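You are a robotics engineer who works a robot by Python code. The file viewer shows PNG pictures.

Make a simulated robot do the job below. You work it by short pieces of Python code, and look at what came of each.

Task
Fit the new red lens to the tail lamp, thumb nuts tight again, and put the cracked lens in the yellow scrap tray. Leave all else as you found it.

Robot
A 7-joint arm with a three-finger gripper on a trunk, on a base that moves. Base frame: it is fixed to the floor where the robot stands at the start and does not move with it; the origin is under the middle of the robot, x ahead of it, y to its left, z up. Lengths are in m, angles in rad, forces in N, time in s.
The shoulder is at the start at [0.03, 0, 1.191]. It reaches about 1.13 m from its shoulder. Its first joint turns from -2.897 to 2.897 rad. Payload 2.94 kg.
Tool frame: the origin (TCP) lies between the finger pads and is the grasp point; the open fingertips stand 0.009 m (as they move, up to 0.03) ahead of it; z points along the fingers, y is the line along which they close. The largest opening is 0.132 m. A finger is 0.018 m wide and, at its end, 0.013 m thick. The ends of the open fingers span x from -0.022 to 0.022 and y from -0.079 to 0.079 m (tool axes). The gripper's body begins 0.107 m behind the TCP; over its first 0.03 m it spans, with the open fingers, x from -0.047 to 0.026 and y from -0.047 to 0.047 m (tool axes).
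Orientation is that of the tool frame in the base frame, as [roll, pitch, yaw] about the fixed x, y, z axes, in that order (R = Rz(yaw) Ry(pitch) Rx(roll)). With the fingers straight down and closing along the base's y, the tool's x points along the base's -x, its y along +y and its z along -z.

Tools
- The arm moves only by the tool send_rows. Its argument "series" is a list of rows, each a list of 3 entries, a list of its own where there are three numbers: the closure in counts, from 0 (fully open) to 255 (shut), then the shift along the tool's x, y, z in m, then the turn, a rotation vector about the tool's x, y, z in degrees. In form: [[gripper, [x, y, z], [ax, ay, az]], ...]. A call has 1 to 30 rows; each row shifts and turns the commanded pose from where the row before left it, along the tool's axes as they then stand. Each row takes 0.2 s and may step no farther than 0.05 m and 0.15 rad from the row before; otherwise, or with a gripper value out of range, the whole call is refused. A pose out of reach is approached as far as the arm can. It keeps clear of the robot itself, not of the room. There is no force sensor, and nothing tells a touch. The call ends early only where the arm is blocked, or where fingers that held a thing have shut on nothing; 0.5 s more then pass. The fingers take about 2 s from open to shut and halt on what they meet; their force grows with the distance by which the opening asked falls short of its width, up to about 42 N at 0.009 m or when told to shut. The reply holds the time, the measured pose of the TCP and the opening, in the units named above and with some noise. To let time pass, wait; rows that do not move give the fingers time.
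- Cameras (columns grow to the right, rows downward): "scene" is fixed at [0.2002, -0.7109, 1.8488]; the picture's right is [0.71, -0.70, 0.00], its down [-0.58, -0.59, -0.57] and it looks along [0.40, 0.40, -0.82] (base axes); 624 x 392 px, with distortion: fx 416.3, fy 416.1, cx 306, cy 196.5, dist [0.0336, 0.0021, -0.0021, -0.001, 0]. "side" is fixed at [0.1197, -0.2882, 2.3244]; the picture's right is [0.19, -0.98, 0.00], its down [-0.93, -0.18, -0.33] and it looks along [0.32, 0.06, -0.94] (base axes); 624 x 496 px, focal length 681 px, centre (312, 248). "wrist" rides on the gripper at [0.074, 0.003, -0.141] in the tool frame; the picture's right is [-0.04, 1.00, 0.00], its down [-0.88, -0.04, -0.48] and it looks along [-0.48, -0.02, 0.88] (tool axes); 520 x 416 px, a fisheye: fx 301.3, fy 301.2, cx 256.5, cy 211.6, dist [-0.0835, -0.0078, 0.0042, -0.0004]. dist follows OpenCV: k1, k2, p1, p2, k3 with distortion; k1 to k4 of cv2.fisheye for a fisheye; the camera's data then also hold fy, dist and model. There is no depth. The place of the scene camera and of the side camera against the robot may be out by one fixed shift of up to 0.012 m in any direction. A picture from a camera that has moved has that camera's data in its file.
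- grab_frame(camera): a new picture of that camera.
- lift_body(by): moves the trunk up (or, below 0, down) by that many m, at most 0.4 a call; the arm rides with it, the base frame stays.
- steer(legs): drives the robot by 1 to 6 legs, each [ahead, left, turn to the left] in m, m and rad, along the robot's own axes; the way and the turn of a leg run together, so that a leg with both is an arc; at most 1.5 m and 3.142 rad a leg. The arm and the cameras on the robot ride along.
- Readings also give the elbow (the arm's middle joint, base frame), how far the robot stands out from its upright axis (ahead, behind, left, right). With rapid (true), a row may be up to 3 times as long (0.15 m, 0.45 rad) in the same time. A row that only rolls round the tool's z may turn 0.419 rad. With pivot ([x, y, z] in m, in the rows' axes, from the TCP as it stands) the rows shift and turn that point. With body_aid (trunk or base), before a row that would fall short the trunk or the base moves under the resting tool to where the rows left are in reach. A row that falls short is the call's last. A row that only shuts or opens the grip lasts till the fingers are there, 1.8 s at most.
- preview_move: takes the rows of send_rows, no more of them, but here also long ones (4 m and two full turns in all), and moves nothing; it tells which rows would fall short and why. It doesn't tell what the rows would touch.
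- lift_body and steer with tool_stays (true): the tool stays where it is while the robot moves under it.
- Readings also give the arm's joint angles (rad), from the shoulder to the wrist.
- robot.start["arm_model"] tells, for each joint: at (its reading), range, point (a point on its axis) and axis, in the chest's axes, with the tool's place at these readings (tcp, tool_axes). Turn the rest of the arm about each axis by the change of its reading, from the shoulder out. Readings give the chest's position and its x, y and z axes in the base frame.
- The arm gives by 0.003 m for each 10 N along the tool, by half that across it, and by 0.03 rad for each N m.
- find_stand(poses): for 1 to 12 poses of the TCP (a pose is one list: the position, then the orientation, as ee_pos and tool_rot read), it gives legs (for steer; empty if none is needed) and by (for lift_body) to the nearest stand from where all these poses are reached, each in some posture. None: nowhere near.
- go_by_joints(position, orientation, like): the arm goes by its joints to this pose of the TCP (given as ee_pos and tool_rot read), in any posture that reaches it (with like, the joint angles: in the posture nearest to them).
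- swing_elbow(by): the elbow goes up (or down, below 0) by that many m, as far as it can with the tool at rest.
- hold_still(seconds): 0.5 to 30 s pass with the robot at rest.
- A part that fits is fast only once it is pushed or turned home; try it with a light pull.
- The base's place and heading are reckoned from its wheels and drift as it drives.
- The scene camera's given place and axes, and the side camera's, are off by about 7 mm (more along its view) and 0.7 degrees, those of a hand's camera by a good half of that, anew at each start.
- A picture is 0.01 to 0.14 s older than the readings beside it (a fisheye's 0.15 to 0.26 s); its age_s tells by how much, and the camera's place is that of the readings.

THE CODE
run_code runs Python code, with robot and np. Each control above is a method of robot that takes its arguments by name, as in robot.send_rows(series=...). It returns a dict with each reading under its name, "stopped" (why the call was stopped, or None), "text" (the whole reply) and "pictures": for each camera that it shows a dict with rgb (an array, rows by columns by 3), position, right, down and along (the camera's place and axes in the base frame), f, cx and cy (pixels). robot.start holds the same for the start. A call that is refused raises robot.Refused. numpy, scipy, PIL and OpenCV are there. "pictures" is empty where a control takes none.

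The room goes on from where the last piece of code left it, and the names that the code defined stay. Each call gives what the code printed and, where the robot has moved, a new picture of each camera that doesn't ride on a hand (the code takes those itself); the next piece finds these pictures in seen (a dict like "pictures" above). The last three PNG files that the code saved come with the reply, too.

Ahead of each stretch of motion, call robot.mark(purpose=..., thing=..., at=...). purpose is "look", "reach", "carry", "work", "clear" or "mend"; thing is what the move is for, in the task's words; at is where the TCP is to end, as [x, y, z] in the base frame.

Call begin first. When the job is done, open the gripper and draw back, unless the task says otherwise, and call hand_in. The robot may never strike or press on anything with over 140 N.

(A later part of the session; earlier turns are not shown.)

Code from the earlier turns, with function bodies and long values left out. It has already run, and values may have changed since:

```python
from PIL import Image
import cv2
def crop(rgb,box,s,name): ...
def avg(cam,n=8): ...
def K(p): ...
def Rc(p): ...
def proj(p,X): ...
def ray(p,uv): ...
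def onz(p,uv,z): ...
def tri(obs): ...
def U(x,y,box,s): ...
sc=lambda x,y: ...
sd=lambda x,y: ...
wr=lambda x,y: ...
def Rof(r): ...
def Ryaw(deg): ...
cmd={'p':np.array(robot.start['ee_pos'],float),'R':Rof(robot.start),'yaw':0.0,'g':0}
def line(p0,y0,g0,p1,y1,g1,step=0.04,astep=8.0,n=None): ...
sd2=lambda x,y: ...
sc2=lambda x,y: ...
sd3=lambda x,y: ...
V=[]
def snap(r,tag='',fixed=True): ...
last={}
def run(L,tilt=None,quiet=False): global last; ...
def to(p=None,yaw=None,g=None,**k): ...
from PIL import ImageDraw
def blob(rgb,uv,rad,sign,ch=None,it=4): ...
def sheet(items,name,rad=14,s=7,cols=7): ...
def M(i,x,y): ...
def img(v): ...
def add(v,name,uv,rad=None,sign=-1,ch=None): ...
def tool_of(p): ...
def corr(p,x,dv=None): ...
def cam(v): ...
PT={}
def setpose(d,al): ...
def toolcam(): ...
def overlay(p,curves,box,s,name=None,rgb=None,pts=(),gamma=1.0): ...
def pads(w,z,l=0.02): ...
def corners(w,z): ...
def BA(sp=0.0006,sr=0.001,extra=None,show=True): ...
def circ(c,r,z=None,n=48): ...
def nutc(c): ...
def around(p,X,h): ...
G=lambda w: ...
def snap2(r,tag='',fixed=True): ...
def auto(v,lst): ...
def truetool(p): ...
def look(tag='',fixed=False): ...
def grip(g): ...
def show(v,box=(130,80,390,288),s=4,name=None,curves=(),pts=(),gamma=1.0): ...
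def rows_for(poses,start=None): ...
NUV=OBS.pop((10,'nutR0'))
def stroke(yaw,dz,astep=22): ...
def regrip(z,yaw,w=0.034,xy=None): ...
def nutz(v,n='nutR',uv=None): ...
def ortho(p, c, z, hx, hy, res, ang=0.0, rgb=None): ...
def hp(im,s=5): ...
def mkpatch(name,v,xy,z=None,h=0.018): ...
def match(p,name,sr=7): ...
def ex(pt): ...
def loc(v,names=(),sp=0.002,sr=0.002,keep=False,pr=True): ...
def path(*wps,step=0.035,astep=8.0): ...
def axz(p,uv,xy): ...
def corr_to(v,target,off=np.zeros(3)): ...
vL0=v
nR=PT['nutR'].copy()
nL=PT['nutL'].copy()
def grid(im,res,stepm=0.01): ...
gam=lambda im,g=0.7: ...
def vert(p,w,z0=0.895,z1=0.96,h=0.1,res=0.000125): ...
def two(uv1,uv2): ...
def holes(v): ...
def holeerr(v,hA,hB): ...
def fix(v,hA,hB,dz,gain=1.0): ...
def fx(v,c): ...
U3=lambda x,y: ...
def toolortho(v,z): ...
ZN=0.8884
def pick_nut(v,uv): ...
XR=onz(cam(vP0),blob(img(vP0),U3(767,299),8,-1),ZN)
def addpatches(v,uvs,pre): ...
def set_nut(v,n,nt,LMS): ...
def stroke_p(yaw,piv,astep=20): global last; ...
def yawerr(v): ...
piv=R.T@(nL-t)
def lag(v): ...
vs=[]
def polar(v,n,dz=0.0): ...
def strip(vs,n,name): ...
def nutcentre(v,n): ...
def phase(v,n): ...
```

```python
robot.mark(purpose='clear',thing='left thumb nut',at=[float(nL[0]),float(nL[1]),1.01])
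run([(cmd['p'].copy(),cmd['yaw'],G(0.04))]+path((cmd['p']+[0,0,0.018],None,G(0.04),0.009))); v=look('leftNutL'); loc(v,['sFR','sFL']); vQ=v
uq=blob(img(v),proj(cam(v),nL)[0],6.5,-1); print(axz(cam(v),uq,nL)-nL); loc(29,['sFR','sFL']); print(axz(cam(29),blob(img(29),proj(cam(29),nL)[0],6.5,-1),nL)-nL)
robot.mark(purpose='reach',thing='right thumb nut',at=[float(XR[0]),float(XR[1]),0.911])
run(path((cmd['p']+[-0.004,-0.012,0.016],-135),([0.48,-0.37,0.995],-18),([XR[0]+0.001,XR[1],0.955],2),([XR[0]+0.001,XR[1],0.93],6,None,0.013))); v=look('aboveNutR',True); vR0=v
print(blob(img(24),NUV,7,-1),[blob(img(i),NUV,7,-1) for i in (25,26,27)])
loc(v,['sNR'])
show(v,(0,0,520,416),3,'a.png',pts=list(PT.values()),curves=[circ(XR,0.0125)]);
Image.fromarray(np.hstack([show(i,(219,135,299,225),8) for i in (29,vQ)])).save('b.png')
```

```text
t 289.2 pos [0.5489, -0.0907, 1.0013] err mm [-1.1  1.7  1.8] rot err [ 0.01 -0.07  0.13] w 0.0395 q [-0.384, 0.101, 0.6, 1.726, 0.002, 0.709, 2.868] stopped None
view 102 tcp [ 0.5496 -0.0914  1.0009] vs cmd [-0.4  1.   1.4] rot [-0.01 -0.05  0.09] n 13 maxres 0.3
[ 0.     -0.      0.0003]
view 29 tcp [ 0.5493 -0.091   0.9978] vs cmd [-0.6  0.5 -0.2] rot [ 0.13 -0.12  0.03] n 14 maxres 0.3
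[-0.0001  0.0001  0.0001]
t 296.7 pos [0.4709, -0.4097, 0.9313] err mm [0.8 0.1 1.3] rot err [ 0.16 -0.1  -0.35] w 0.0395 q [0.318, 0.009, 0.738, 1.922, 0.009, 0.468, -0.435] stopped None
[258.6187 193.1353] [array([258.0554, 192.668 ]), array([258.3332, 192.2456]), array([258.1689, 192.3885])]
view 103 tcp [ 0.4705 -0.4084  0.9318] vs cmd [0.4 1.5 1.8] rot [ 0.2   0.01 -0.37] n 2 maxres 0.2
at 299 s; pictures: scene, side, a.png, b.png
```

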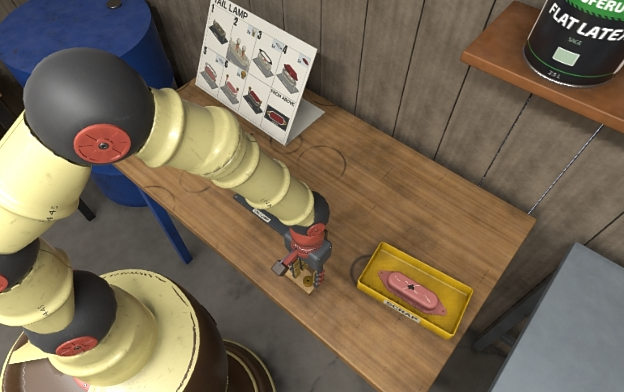

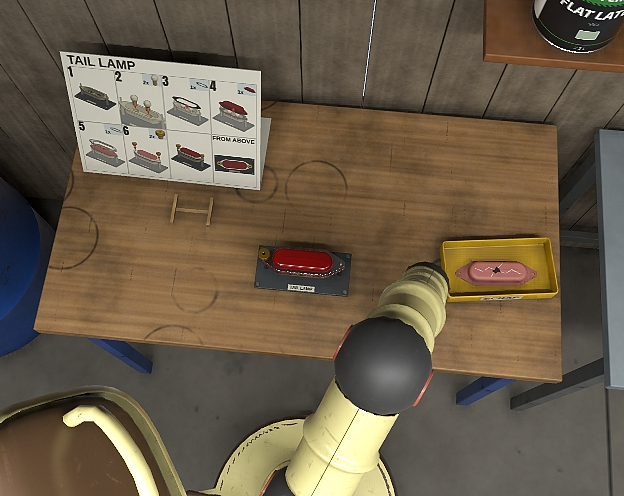

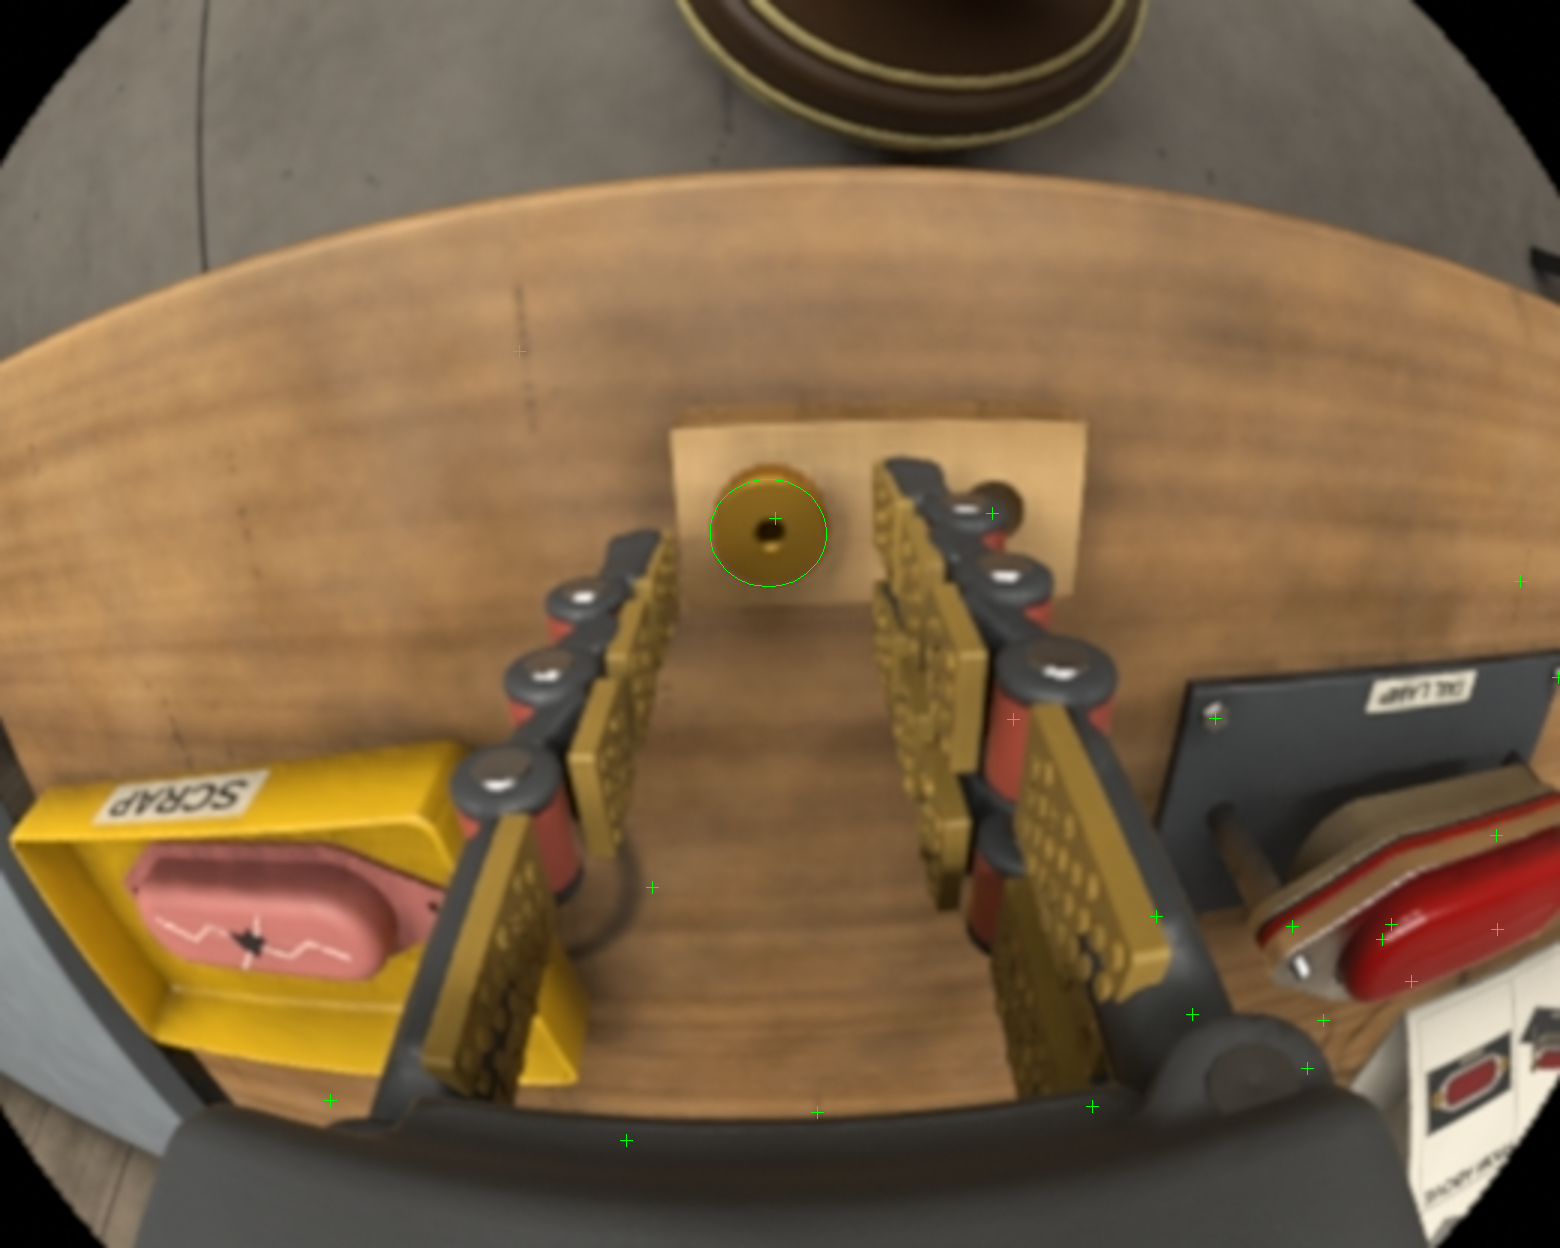

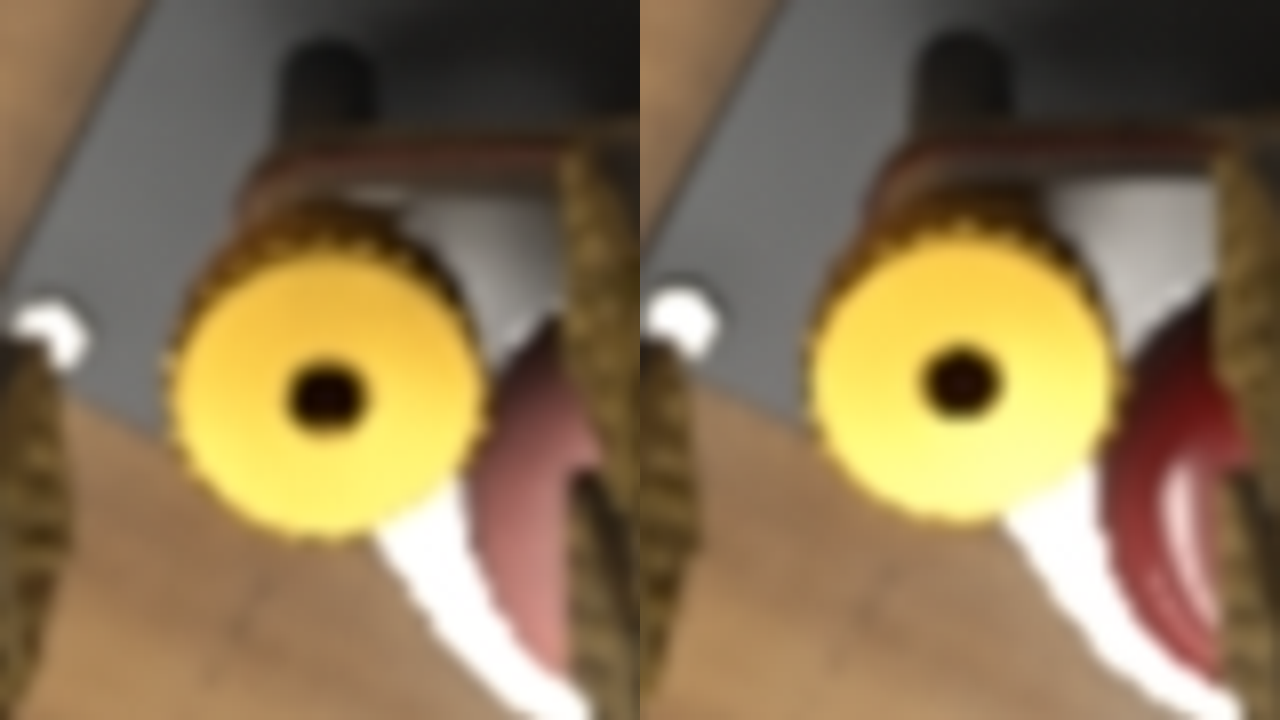

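```python
BI=np.array([0.4,0.8])
def nut_in_tool(v):
    t,R=truetool(cam(v)); u=blob(img(v),proj(cam(v),XR)[0],7,-1)+BI; X=onz(cam(v),u,ZN); print('nut',X,R.T@(X-t)); return X
addpatches(vR0,[U3(240,500),U3(528,395),U3(1515,300)],'b')
X=nut_in_tool(vR0); p=corr_to(vR0,X,np.array([0,0.0003,0.0224]))
run(path((p,None,None,0.007))); v=look('atNut'); t,R=loc(v,['sNR']); X=nut_in_tool(v)
p=corr_to(v,X,np.array([0,0.0003,0.0224])); d=np.linalg.norm(p-cmd['p']); print(p-cmd['p'])
if not 0.0008<d<0.005: p=cmd['p'].copy(); L=[]
else: L=[(p,cmd['yaw'],cmd['g'])]
run(L+[(p,cmd['yaw'],255)]); v=snap2(last,'gripNut',False); t,R=loc(v,['sNR']); X=nut_in_tool(v); zR=(R.T@(X-t))[2]; vR1=v
assert 0.022<last['width']<0.026
robot.mark(purpose='carry',thing='right thumb nut',at=[float(nR[0]),float(nR[1]),0.985])
p0=cmd['p'].copy()
run(path((p0+[0,0,0.02],None,None,0.007),(p0+[0,0,0.06],30,None,0.02),([0.485,-0.375,1.015],78),([nR[0]+0.0005,nR[1]+0.0005,1.025],164))); v=look('overStudR',True); vR2=v
LR=['sFR','holeL','holeR']
t,R=loc(v,LR); u=blob(img(v),NUV,7,-1); ntR=onz(toolcam(),u,zR); print(u,ntR,t+R@ntR-nR)
for i in (14,20,24): loc(i,LR); print(nutz(i)-nR)
show(v,(0,0,520,416),2,'a.png',pts=list(PT.values()));
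Image.fromarray(np.hstack([show(i,(219,135,299,225),9,pts=[np.r_[nR[:2],0.941]]) for i in (24,v)])).save('b.png')
```

```text
nut [ 0.4689 -0.4092  0.8884] [ 0.0017 -0.0009  0.0434]
t 300.1 pos [0.4677, -0.4099, 0.9096] err mm [-0.9  1.2  0.6] rot err [ 0.27 -0.09 -0.35] w 0.0395 q [0.321, 0.04, 0.766, 1.913, 0.01, 0.421, -0.44] stopped None
view 104 tcp [ 0.4675 -0.4087  0.9113] vs cmd [-1.1  2.4  2.3] rot [ 0.47 -0.   -0.68] n 4 maxres 0.7
nut [ 0.4698 -0.4094  0.8884] [-0.0022 -0.0011  0.0229]
[ 0.0023 -0.0012 -0.0005]
t 302.1 pos [0.4699, -0.4112, 0.9087] err mm [-1.   1.   0.2] rot err [ 0.2   0.08 -0.29] w 0.0243 q [0.321, 0.045, 0.764, 1.906, 0.007, 0.426, -0.438] stopped None
view 105 tcp [ 0.469  -0.4098  0.9113] vs cmd [-1.8  2.5  2.8] rot [ 0.45  0.05 -0.63] n 4 maxres 0.7
nut [ 0.4697 -0.4093  0.8884] [-0.0007  0.0002  0.0229]
t 307.9 pos [0.5639, -0.2559, 1.0257] err mm [-1.6 -0.6  0.7] rot err [ 0.13 -0.1  -0.04] w 0.0243 q [-0.052, 0.031, 0.588, 1.778, 0.005, 0.738, -2.822] stopped None
view 106 tcp [ 0.5649 -0.2558  1.0259] vs cmd [-0.6 -0.5  0.9] rot [ 0.04 -0.09 -0.15] n 17 maxres 0.3
[258.667  194.0215] [-0.0007  0.0004  0.0229] [-0.0009 -0.0002  0.0439]
view 14 tcp [ 0.5652 -0.2555  0.9814] vs cmd [-0.5 -0.5 -1.1] rot [ 0.07 -0.    0.03] n 16 maxres 0.7
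[-0.     -0.      0.0015]
view 20 tcp [ 0.5658 -0.2556  0.9841] vs cmd [ 0.6 -0.5 -1.6] rot [-0.01 -0.16  0.09] n 16 maxres 0.7
[-0.     -0.      0.0034]
view 24 tcp [ 0.5652 -0.2559  1.0241] vs cmd [ 0.  -0.8  1.6] rot [-0.03  0.   -0.27] n 17 maxres 0.4
[-0.0001 -0.0004  0.0419]
at 308 s; pictures: scene, side, a.png, b.png
```

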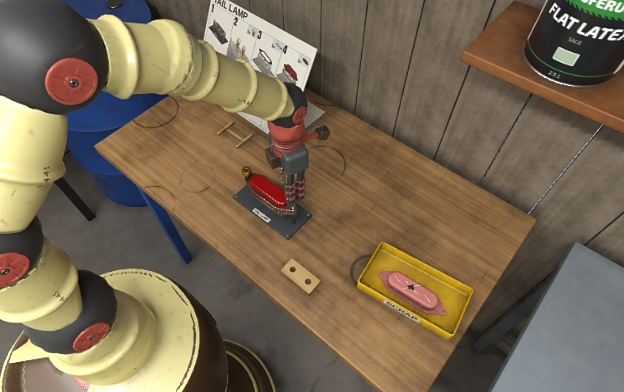

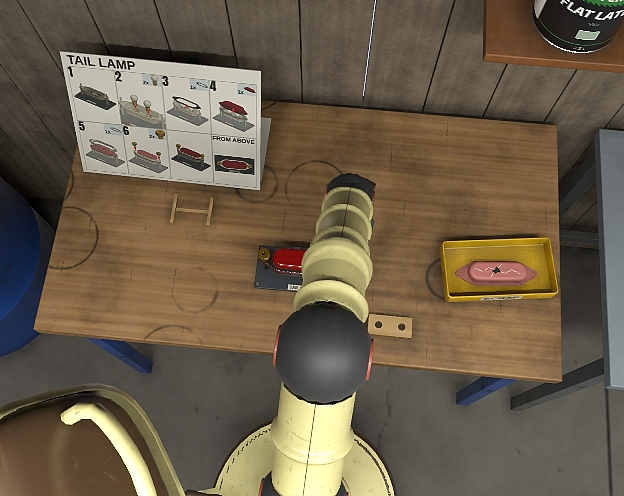

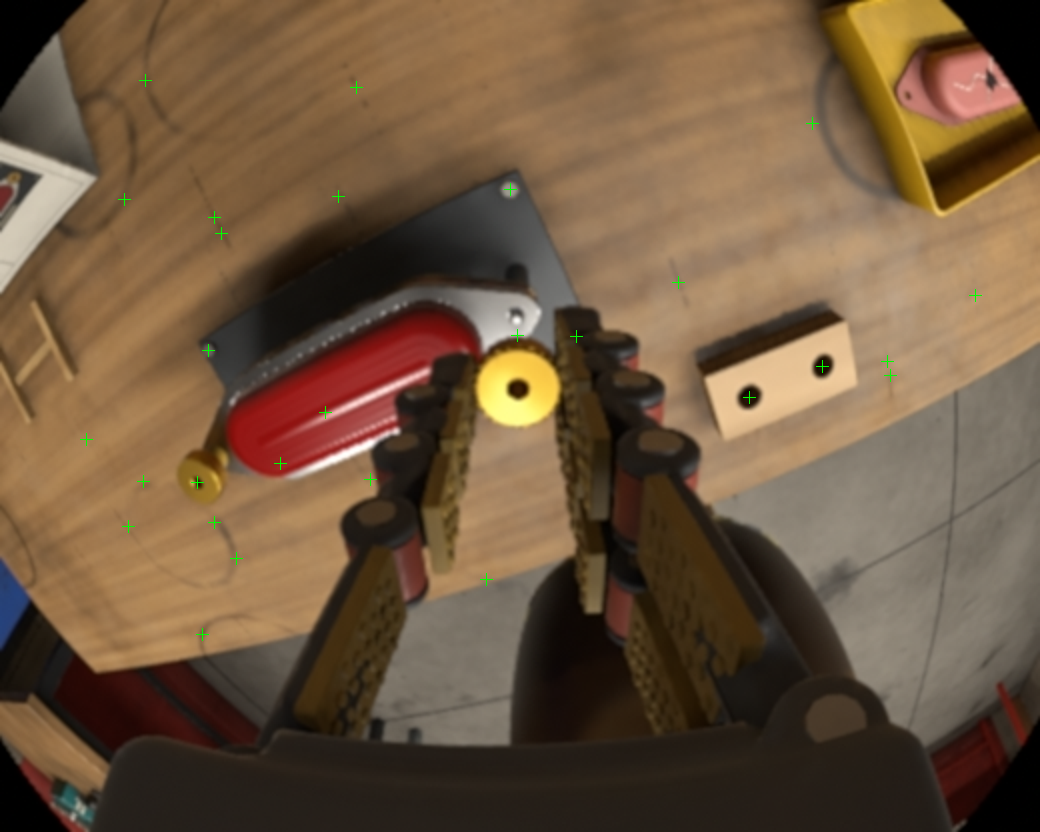

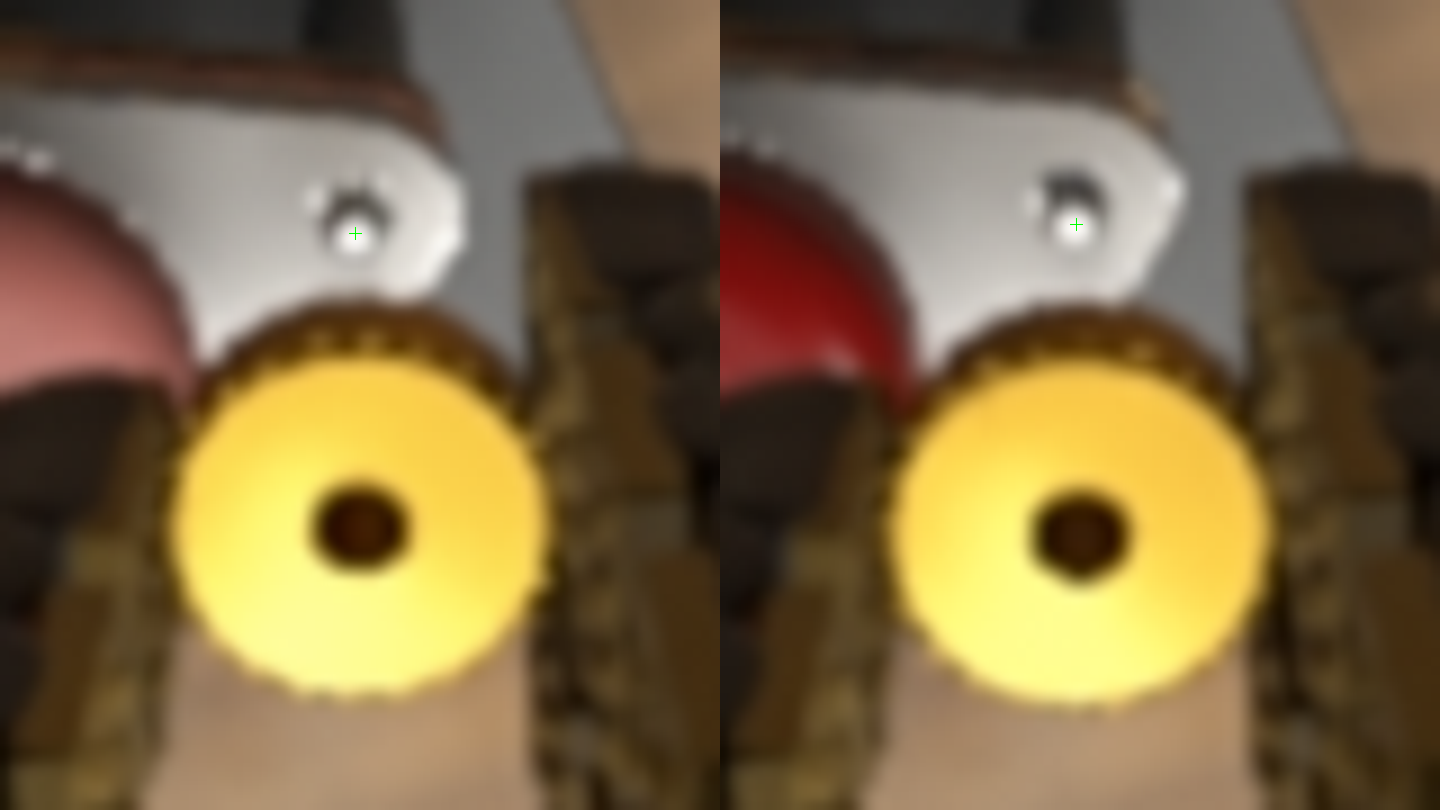

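```python
def nutrad(v,z=0.0225):
    tc=toolcam(); c=onz(tc,blob(img(v),NUV,7,-1),z); th=np.radians(np.arange(0,360,1.)); rr=np.arange(0.009,0.016,0.00002)
    X=np.stack([c[0]+np.outer(rr,np.cos(th)),c[1]+np.outer(rr,np.sin(th)),np.full((len(rr),len(th)),z)],-1)
    uv=proj(tc,X.reshape(-1,3)).reshape(len(rr),len(th),2).astype(np.float32)
    a=cv2.remap(((img(v)/255.)**2.2).astype(np.float32),uv[...,0],uv[...,1],cv2.INTER_CUBIC); out=[]
    for ch in (1,2):
        sel=np.r_[0:100,260:360]; g=a[:,sel,ch].mean(1); hi=g[:40].mean(); lo=g[-80:].mean(); out.append(np.interp(0,(lo+hi)/2-g[50:260],rr[50:260]))
    return np.array(out)*1000
for i in (14,20,24,34,38,41,81,84,87,91,94,106):
    t,R=truetool(cam(i)); print(i,nutrad(i),t[2])
```

```text
14 [11.7582 11.7597] 0.9814301881828059
20 [11.7109 11.6025] 0.9841239204738975
24 [11.6542 11.4916] 1.0240558426339872
34 [11.6416 11.612 ] 0.9819918068265432
38 [11.4803 11.4147] 0.9855300538784785
41 [11.4549 10.    ] 1.02774160138536
81 [11.6353 11.5735] 1.027563331010327
84 [11.6339 11.6011] 0.984441395765968
87 [11.6997 11.6753] 0.9830232689976188
91 [11.7314 11.7595] 0.981020859041716
94 [11.5225 11.4627] 0.9835882525441045
106 [11.7967 11.6769] 1.0259045157344269
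at 308 s; pictures: none, as the robot has not moved
```

```python
ntR=onz(toolcam(),blob(img(vR2),NUV,7,-1),0.0217); print(ntR)
vR3=set_nut(vR2,nR,ntR,LR)
Image.fromarray(np.hstack([show(i,(219,135,299,225),6) for i in (20,vR2,vR3)])).save('b.png')
```

```text
[-0.0002  0.0004  0.0217]
t 309.7 pos [0.5638, -0.2542, 0.9906] err mm [-2.1  0.8  0.8] rot err [ 0.13 -0.1  -0.04] w 0.0243 q [-0.054, 0.073, 0.625, 1.773, 0.005, 0.668, -2.819] stopped None
view 107 tcp [ 0.5654 -0.2546  0.9911] vs cmd [-0.4  0.4  1.3] rot [ 0.05 -0.11 -0.16] n 16 maxres 0.4
[0.0002 0.0009 0.0103]
t 310.7 pos [0.5655, -0.2541, 0.9896] err mm [-0.2  1.8  2. ] rot err [ 0.13 -0.1  -0.04] w 0.0243 q [-0.052, 0.075, 0.627, 1.773, 0.005, 0.663, -2.82] stopped None
view 108 tcp [ 0.5653 -0.255   0.9894] vs cmd [-0.3  0.9  1.8] rot [ 0.04 -0.1  -0.17] n 16 maxres 0.4
[0.0001 0.0005 0.0086]
t 311.7 pos [0.5649, -0.2558, 0.9874] err mm [-0.7  0.6  1.3] rot err [ 0.13 -0.1  -0.04] w 0.0243 q [-0.052, 0.075, 0.627, 1.773, 0.005, 0.661, -2.822] stopped None
view 109 tcp [ 0.5649 -0.2557  0.9883] vs cmd [-0.7  0.7  2.3] rot [ 0.06 -0.1  -0.17] n 16 maxres 0.4
[-0.0003 -0.0002  0.0075]
t 313.2 pos [0.5645, -0.2546, 0.9828] err mm [-1.4  1.6  2.9] rot err [ 0.16  0.01 -0.04] w 0.0243 q [-0.052, 0.084, 0.632, 1.768, 0.005, 0.654, -2.822] stopped None
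view 110 tcp [ 0.565  -0.2554  0.9837] vs cmd [-0.9  0.8  3.7] rot [ 0.04 -0.02 -0.2 ] n 16 maxres 0.4
[-0.0003  0.0001  0.0028] [258.6816 194.3111]
at 314 s; pictures: scene, side, b.png
```

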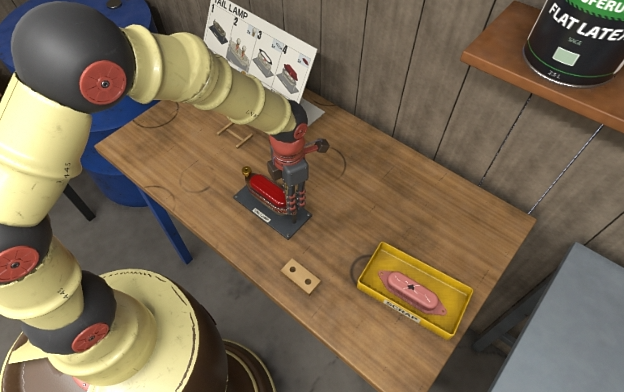

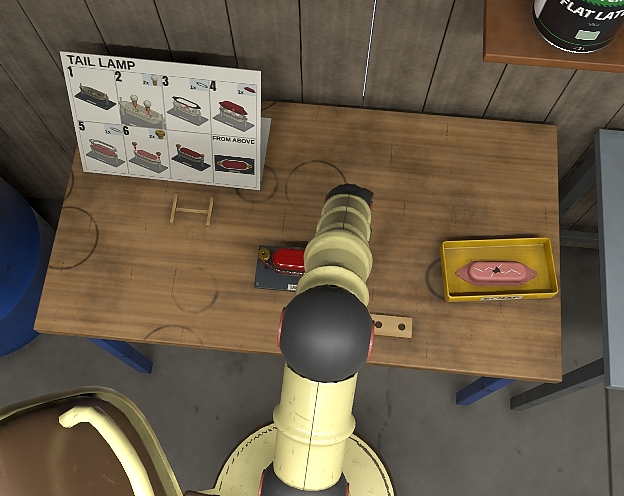

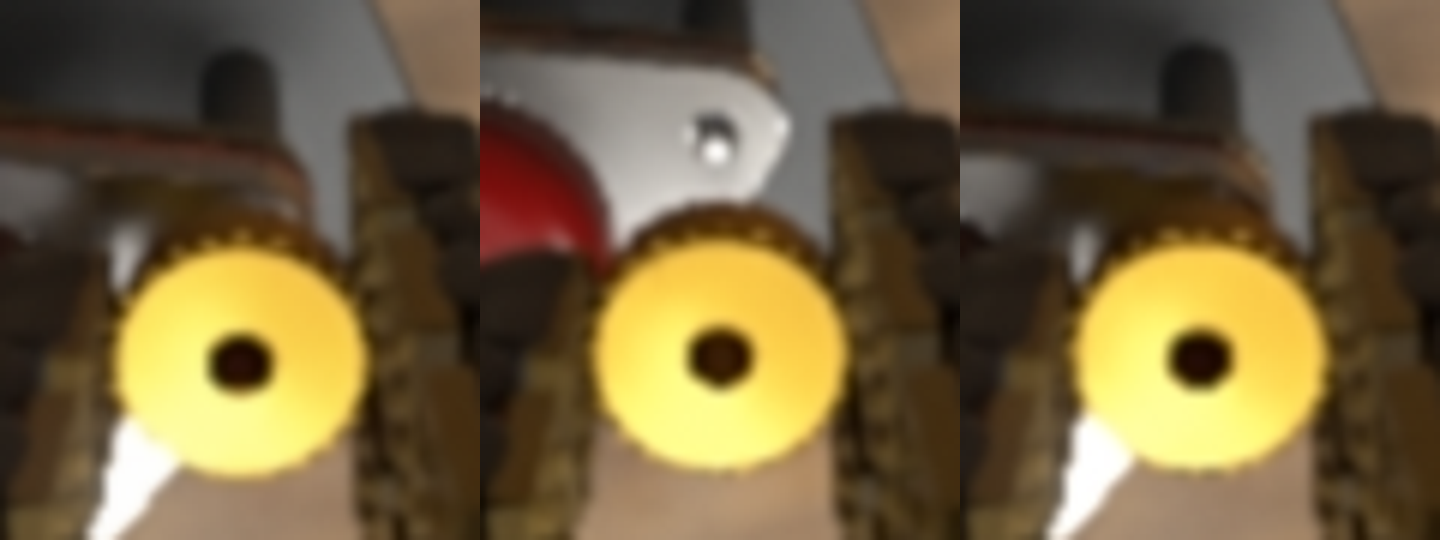

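```python
robot.mark(purpose='work',thing='right thumb nut',at=[float(nR[0]),float(nR[1]),0.982])
stroke_p(-162,ntR,astep=17); v=look('t1'); t,R=loc(v,['sFR','nutL']); print(t+R@ntR-nR,nutz(v)-nR); z0=t[2]
run(path((cmd['p']+[0,0,0.005],None,None,0.0025))); v=look('t1pull'); t,R=loc(v,['sFR','nutL']); print('pull rise',t[2]-z0,nutz(v)-nR)
def inhand(i,n):
    ph=phase(i,n); print(i,V[i]['tag'],V[i]['cmd']['yaw'],ph,'in hand',round((ph[0]-V[i]['cmd']['yaw'])%15,1))
for i in (vR3,v-1,v): inhand(i,nR)
```

```text
t 318.1 pos [0.5643, -0.2564, 0.9828] err mm [-1.3 -0.4  2.9] rot err [-0.19  0.12 -0.07] w 0.0243 q7 2.875 stopped None
view 111 tcp [ 0.5651 -0.2552  0.9829] vs cmd [-0.6  0.8  3. ] rot [-0.1   0.06 -0.15] n 7 maxres 0.3
[0.     0.0001 0.0021] [-0.0001  0.0002  0.0026]
t 319.3 pos [0.5643, -0.2564, 0.9828] err mm [-1.3 -0.4 -2.1] rot err [-0.23  0.23 -0.01] w 0.0243 q [-0.056, 0.082, 0.628, 1.775, -0.003, 0.654, 2.875] stopped None
view 112 tcp [ 0.565  -0.2552  0.983 ] vs cmd [-0.6  0.8 -1.9] rot [-0.15  0.1  -0.08] n 7 maxres 0.3
pull rise 6.747907263415787e-05 [-0.      0.0002  0.0028]
110 n3 164.0 [9.4 6.1 8.8 2. ] in hand 10.4
111 t1 -162 [12.4  8.4 13.9  3.3] in hand 9.4
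112 t1pull -162.0 [12.8  9.4 13.7  2.7] in hand 9.8
at 320 s; pictures: scene, side
```

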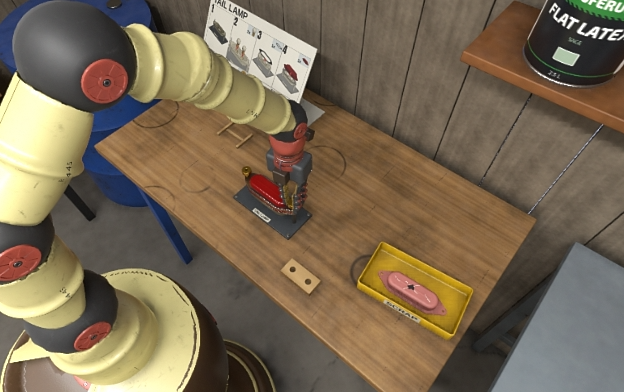

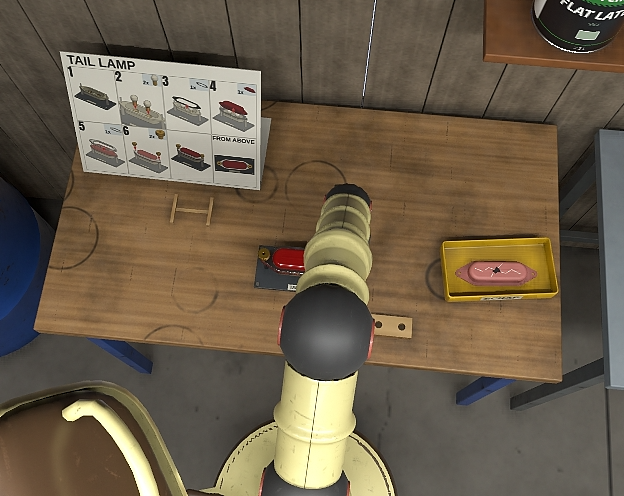

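```python
xy=np.array([0.5656,-0.2563]); z=0.9822
for k in range(3):
    regrip(z,164,xy=xy); v=snap2(last,'gR',False); t,R=loc(v,LR); piv=R.T@(nR-t); print('nut in tool',piv,nutz(v)-nR); inhand(v,nR)
    stroke_p(-162,piv,astep=22); v=snap2(last,'sR',False)
    xy=xy+0.4*(nR-t)[:2]; z=max(0.9808,z-0.00065+0.4*((0.984-0.00065*k)-t[2]))
v=look('t4'); t,R=loc(v,['sFR','nutL']); print(nutz(v)-nR,yawerr(v)); inhand(v,nR); print(xy,z)
```

```text
t 325.0 pos [0.5656, -0.2554, 0.985] err mm [0.  0.9 2.8] rot err [ 0.06  0.28 -0.21] w 0.0235 q [-0.054, 0.086, 0.627, 1.77, 0.002, 0.66, -2.813] stopped None
view 113 tcp [ 0.5655 -0.2554  0.9844] vs cmd [-0.1  0.9  2.2] rot [-0.09  0.13 -0.38] n 16 maxres 0.4
nut in tool [-0.0003  0.0005  0.0253] [-0.     -0.0001  0.0035]
113 gR 164 [13.6  7.3 12.7  1.1] in hand 14.6
t 328.4 pos [0.565, -0.254, 0.9831] err mm [-0.3  2.1  0.9] rot err [-0.03 -0.01 -0.24] w 0.0235 q7 2.875 stopped None
t 333.8 pos [0.5652, -0.254, 0.9833] err mm [-0.2  2.5  1.9] rot err [ 0.02  0.17 -0.21] w 0.0235 q [-0.052, 0.084, 0.628, 1.772, 0.002, 0.656, -2.817] stopped None
view 115 tcp [ 0.5653 -0.2555  0.9838] vs cmd [-0.1  1.   2.4] rot [-0.11  0.02 -0.31] n 16 maxres 0.5
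nut in tool [-0.0003  0.0004  0.0247] [-0.     -0.0001  0.0024]
115 gR 164 [1.7 5.4 2.4 0.9] in hand 2.7
t 337.4 pos [0.5651, -0.2549, 0.983] err mm [-0.1  1.4  1.6] rot err [-0.1   0.03  0.16] w 0.0235 q7 2.873 stopped None
t 342.6 pos [0.5646, -0.2542, 0.9818] err mm [-0.7  2.4  1. ] rot err [-0.11  0.15 -0.21] w 0.0242 q [-0.052, 0.086, 0.628, 1.775, 0.002, 0.651, -2.815] stopped None
view 117 tcp [ 0.5645 -0.2553  0.9822] vs cmd [-0.7  1.3  1.4] rot [-0.1   0.06 -0.33] n 16 maxres 0.3
nut in tool [0.0006 0.0003 0.0231] [-0.     -0.      0.0018]
117 gR 164 [7.3 8.3 8.4 1.3] in hand 8.3
t 346.0 pos [0.5638, -0.2551, 0.9816] err mm [-1.3  1.9  0.8] rot err [ 0.    0.06 -0.01] w 0.0242 q7 2.871 stopped None
view 119 tcp [ 0.5646 -0.2555  0.9816] vs cmd [-0.4  1.5  0.8] rot [-0.06  0.06 -0.04] n 7 maxres 0.3
[-0.0001  0.0002  0.0006] -0.043507906099571766
119 t4 -162 [11.2 11.3 12.1  1.7] in hand 8.2
[ 0.5654 -0.2568] 0.9808
at 347 s; pictures: scene, side
```

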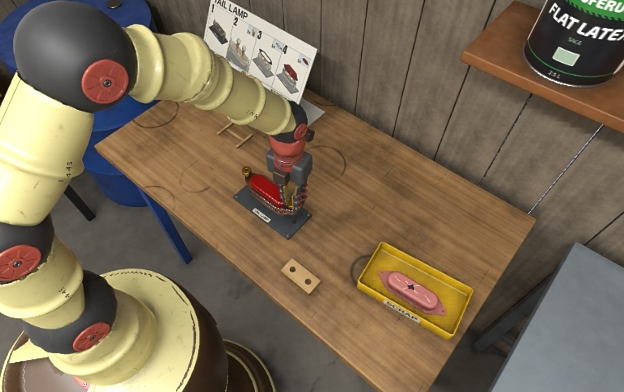

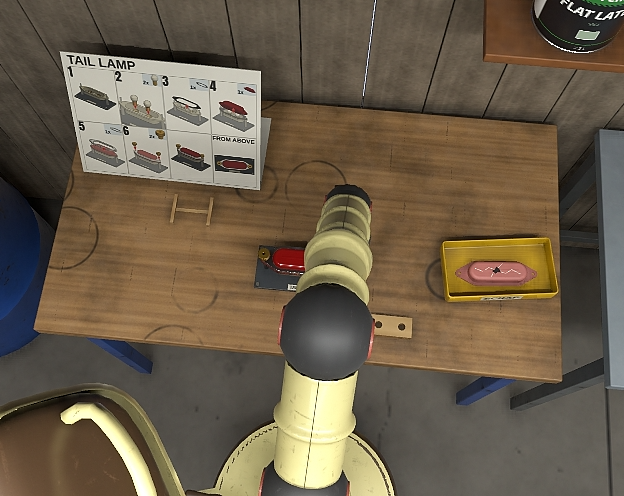

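```python
regrip(0.9808,164,xy=xy); v=snap2(last,'gR5',False); t,R=loc(v,LR); piv=R.T@(nR-t); print('nut in tool',piv,nutz(v)-nR); inhand(v,nR); vs=[v]
for y,a in ((-110,13),(-132.5,7.5)):
    stroke_p(y,piv,astep=a); v=look('tR'); loc(v,['sFR']); vs.append(v); print('lag',lag(v),yawerr(v),nutz(v)-nR); inhand(v,nR)
Image.fromarray(np.hstack([show(i,(229,163,289,223),7,gamma=0.6) for i in vs])).save('b.png')
strip([10]+vs,nR,'a.png')
```

```text
t 351.7 pos [0.5654, -0.2561, 0.9829] err mm [-0.   0.7  2.1] rot err [ 0.31 -0.09 -0.16] w 0.0236 q [-0.049, 0.087, 0.627, 1.775, 0.012, 0.649, -2.831] stopped None
view 120 tcp [ 0.5658 -0.2559  0.9826] vs cmd [0.3 0.9 1.8] rot [ 0.24 -0.12 -0.17] n 16 maxres 0.5
nut in tool [-0.0008  0.0002  0.0235] [-0.    -0.     0.001]
120 gR5 164 [11.8  9.6 12.4  2.2] in hand 12.8
t 356.5 pos [0.5642, -0.2544, 0.9823] err mm [-0.5  1.6  1.5] rot err [-0.18 -0.34  0.07] w 0.0236 q7 1.967 stopped None
view 121 tcp [ 0.5651 -0.255   0.9829] vs cmd [0.5 0.9 2.1] rot [-0.01 -0.25 -0.17] n 8 maxres 0.7
lag -0.060754834930837734 -0.16880504756094972 [ 0.0002 -0.0001  0.0002]
121 tR -110 [10.5  6.7 11.1  1.3] in hand 0.5
t 358.0 pos [0.5645, -0.2542, 0.9824] err mm [-0.5  1.9  1.6] rot err [-0.35 -0.04  0.34] w 0.024 q7 2.363 stopped None
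view 122 tcp [ 0.5655 -0.2549  0.983 ] vs cmd [0.5 1.1 2.2] rot [-0.19 -0.12 -0.05] n 5 maxres 0.2
lag 0.031190229777413515 -0.05085707846387273 [ 0.0001 -0.0001  0.0002]
122 tR -132.5 [ 9.6 11.1  9.7  1.1] in hand 7.1
at 358 s; pictures: scene, side, b.png, a.png
```

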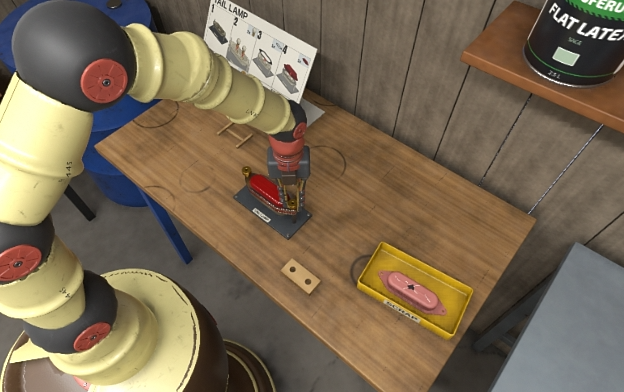

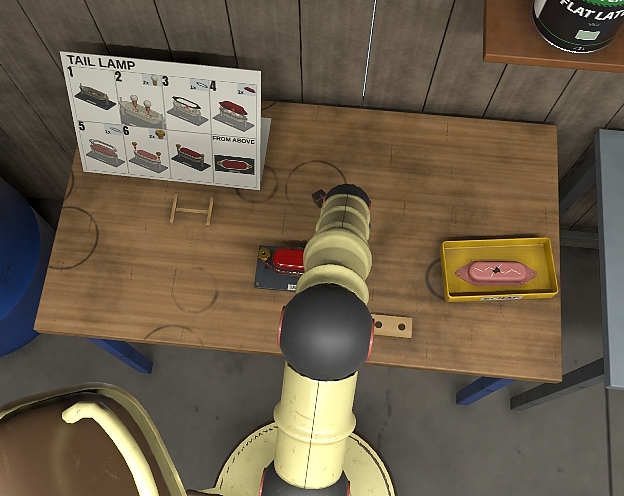

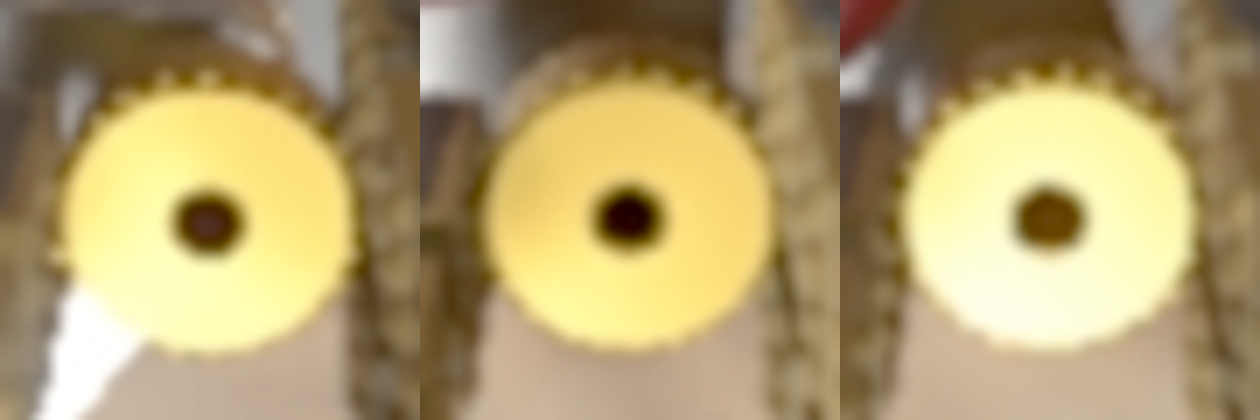

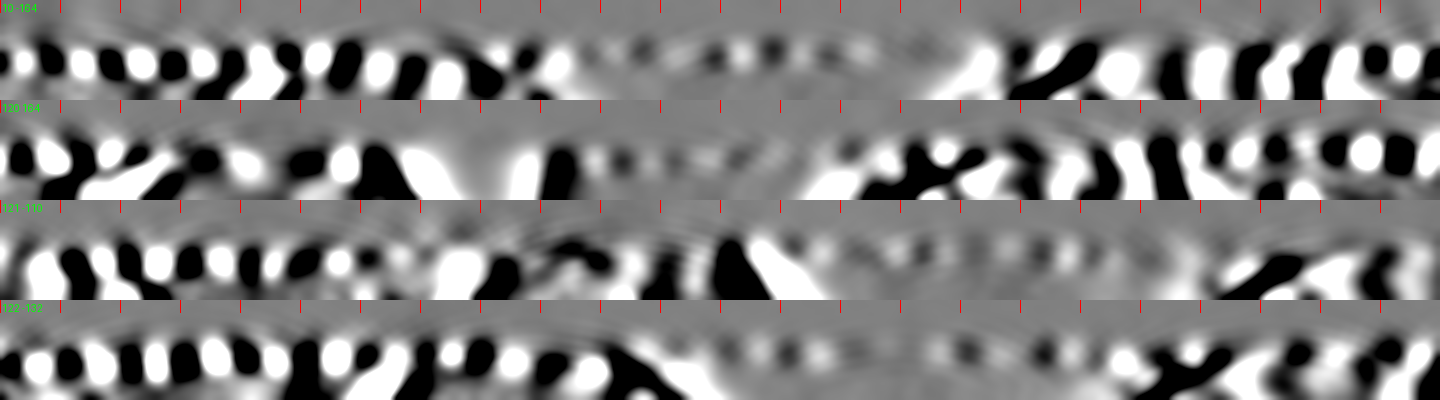

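```python
robot.mark(purpose='clear',thing='right thumb nut',at=[0.43,-0.5,1.12])
run([(cmd['p'].copy(),cmd['yaw'],G(0.042))]+path((cmd['p']+[0,0,0.03],None,G(0.042),0.012))); v=look('leftNutR'); loc(v,['sFR','sFL']); vE0=v
print(axz(cam(v),blob(img(v),proj(cam(v),nR)[0],6.5,-1),nR)-nR)
run(path((cmd['p']+[-0.008,-0.012,0.03],None,0),([0.43,-0.5,1.12],-120,0))); vE=snap2(last,'end',True)
show(vE0,(0,0,520,416),3,'a.png');
Image.fromarray(np.vstack([np.hstack([overlay(p,[],(232,160,317,242),8,gamma=0.7) for p in (cam('scene'),fx(vE,'scene'))]),np.hstack([overlay(p,[],(236,232,372,305),5,gamma=0.7) for p in (cam('side'),fx(vE,'side'))])])).save('b.png')
Image.fromarray(np.clip(np.abs(V[vE]['side']['rgb'].astype(int)-V[0]['side']['rgb'])*3,0,255).astype(np.uint8)).resize((1248,992)).save('c.png')
```

```text
t 360.3 pos [0.5653, -0.254, 1.0105] err mm [ 0.3  2.1 -0.3] rot err [-0.06 -0.07 -0.12] w 0.0414 q [-0.056, 0.054, 0.595, 1.782, 0.0, 0.707, 2.358] stopped None
view 123 tcp [ 0.5662 -0.2541  1.0119] vs cmd [1.2 1.9 1.1] rot [ 0.03 -0.11 -0.1 ] n 8 maxres 0.2
[ 0.     -0.      0.0002]
t 363.6 pos [0.4284, -0.5, 1.1224] err mm [-1.6  0.   2.4] rot err [-0.    0.11  0.05] w 0.1317 q [0.56, -0.202, 0.499, 1.936, 0.0, 0.911, 1.524] stopped None
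at 364 s; pictures: scene, side, a.png, b.png, c.png
```

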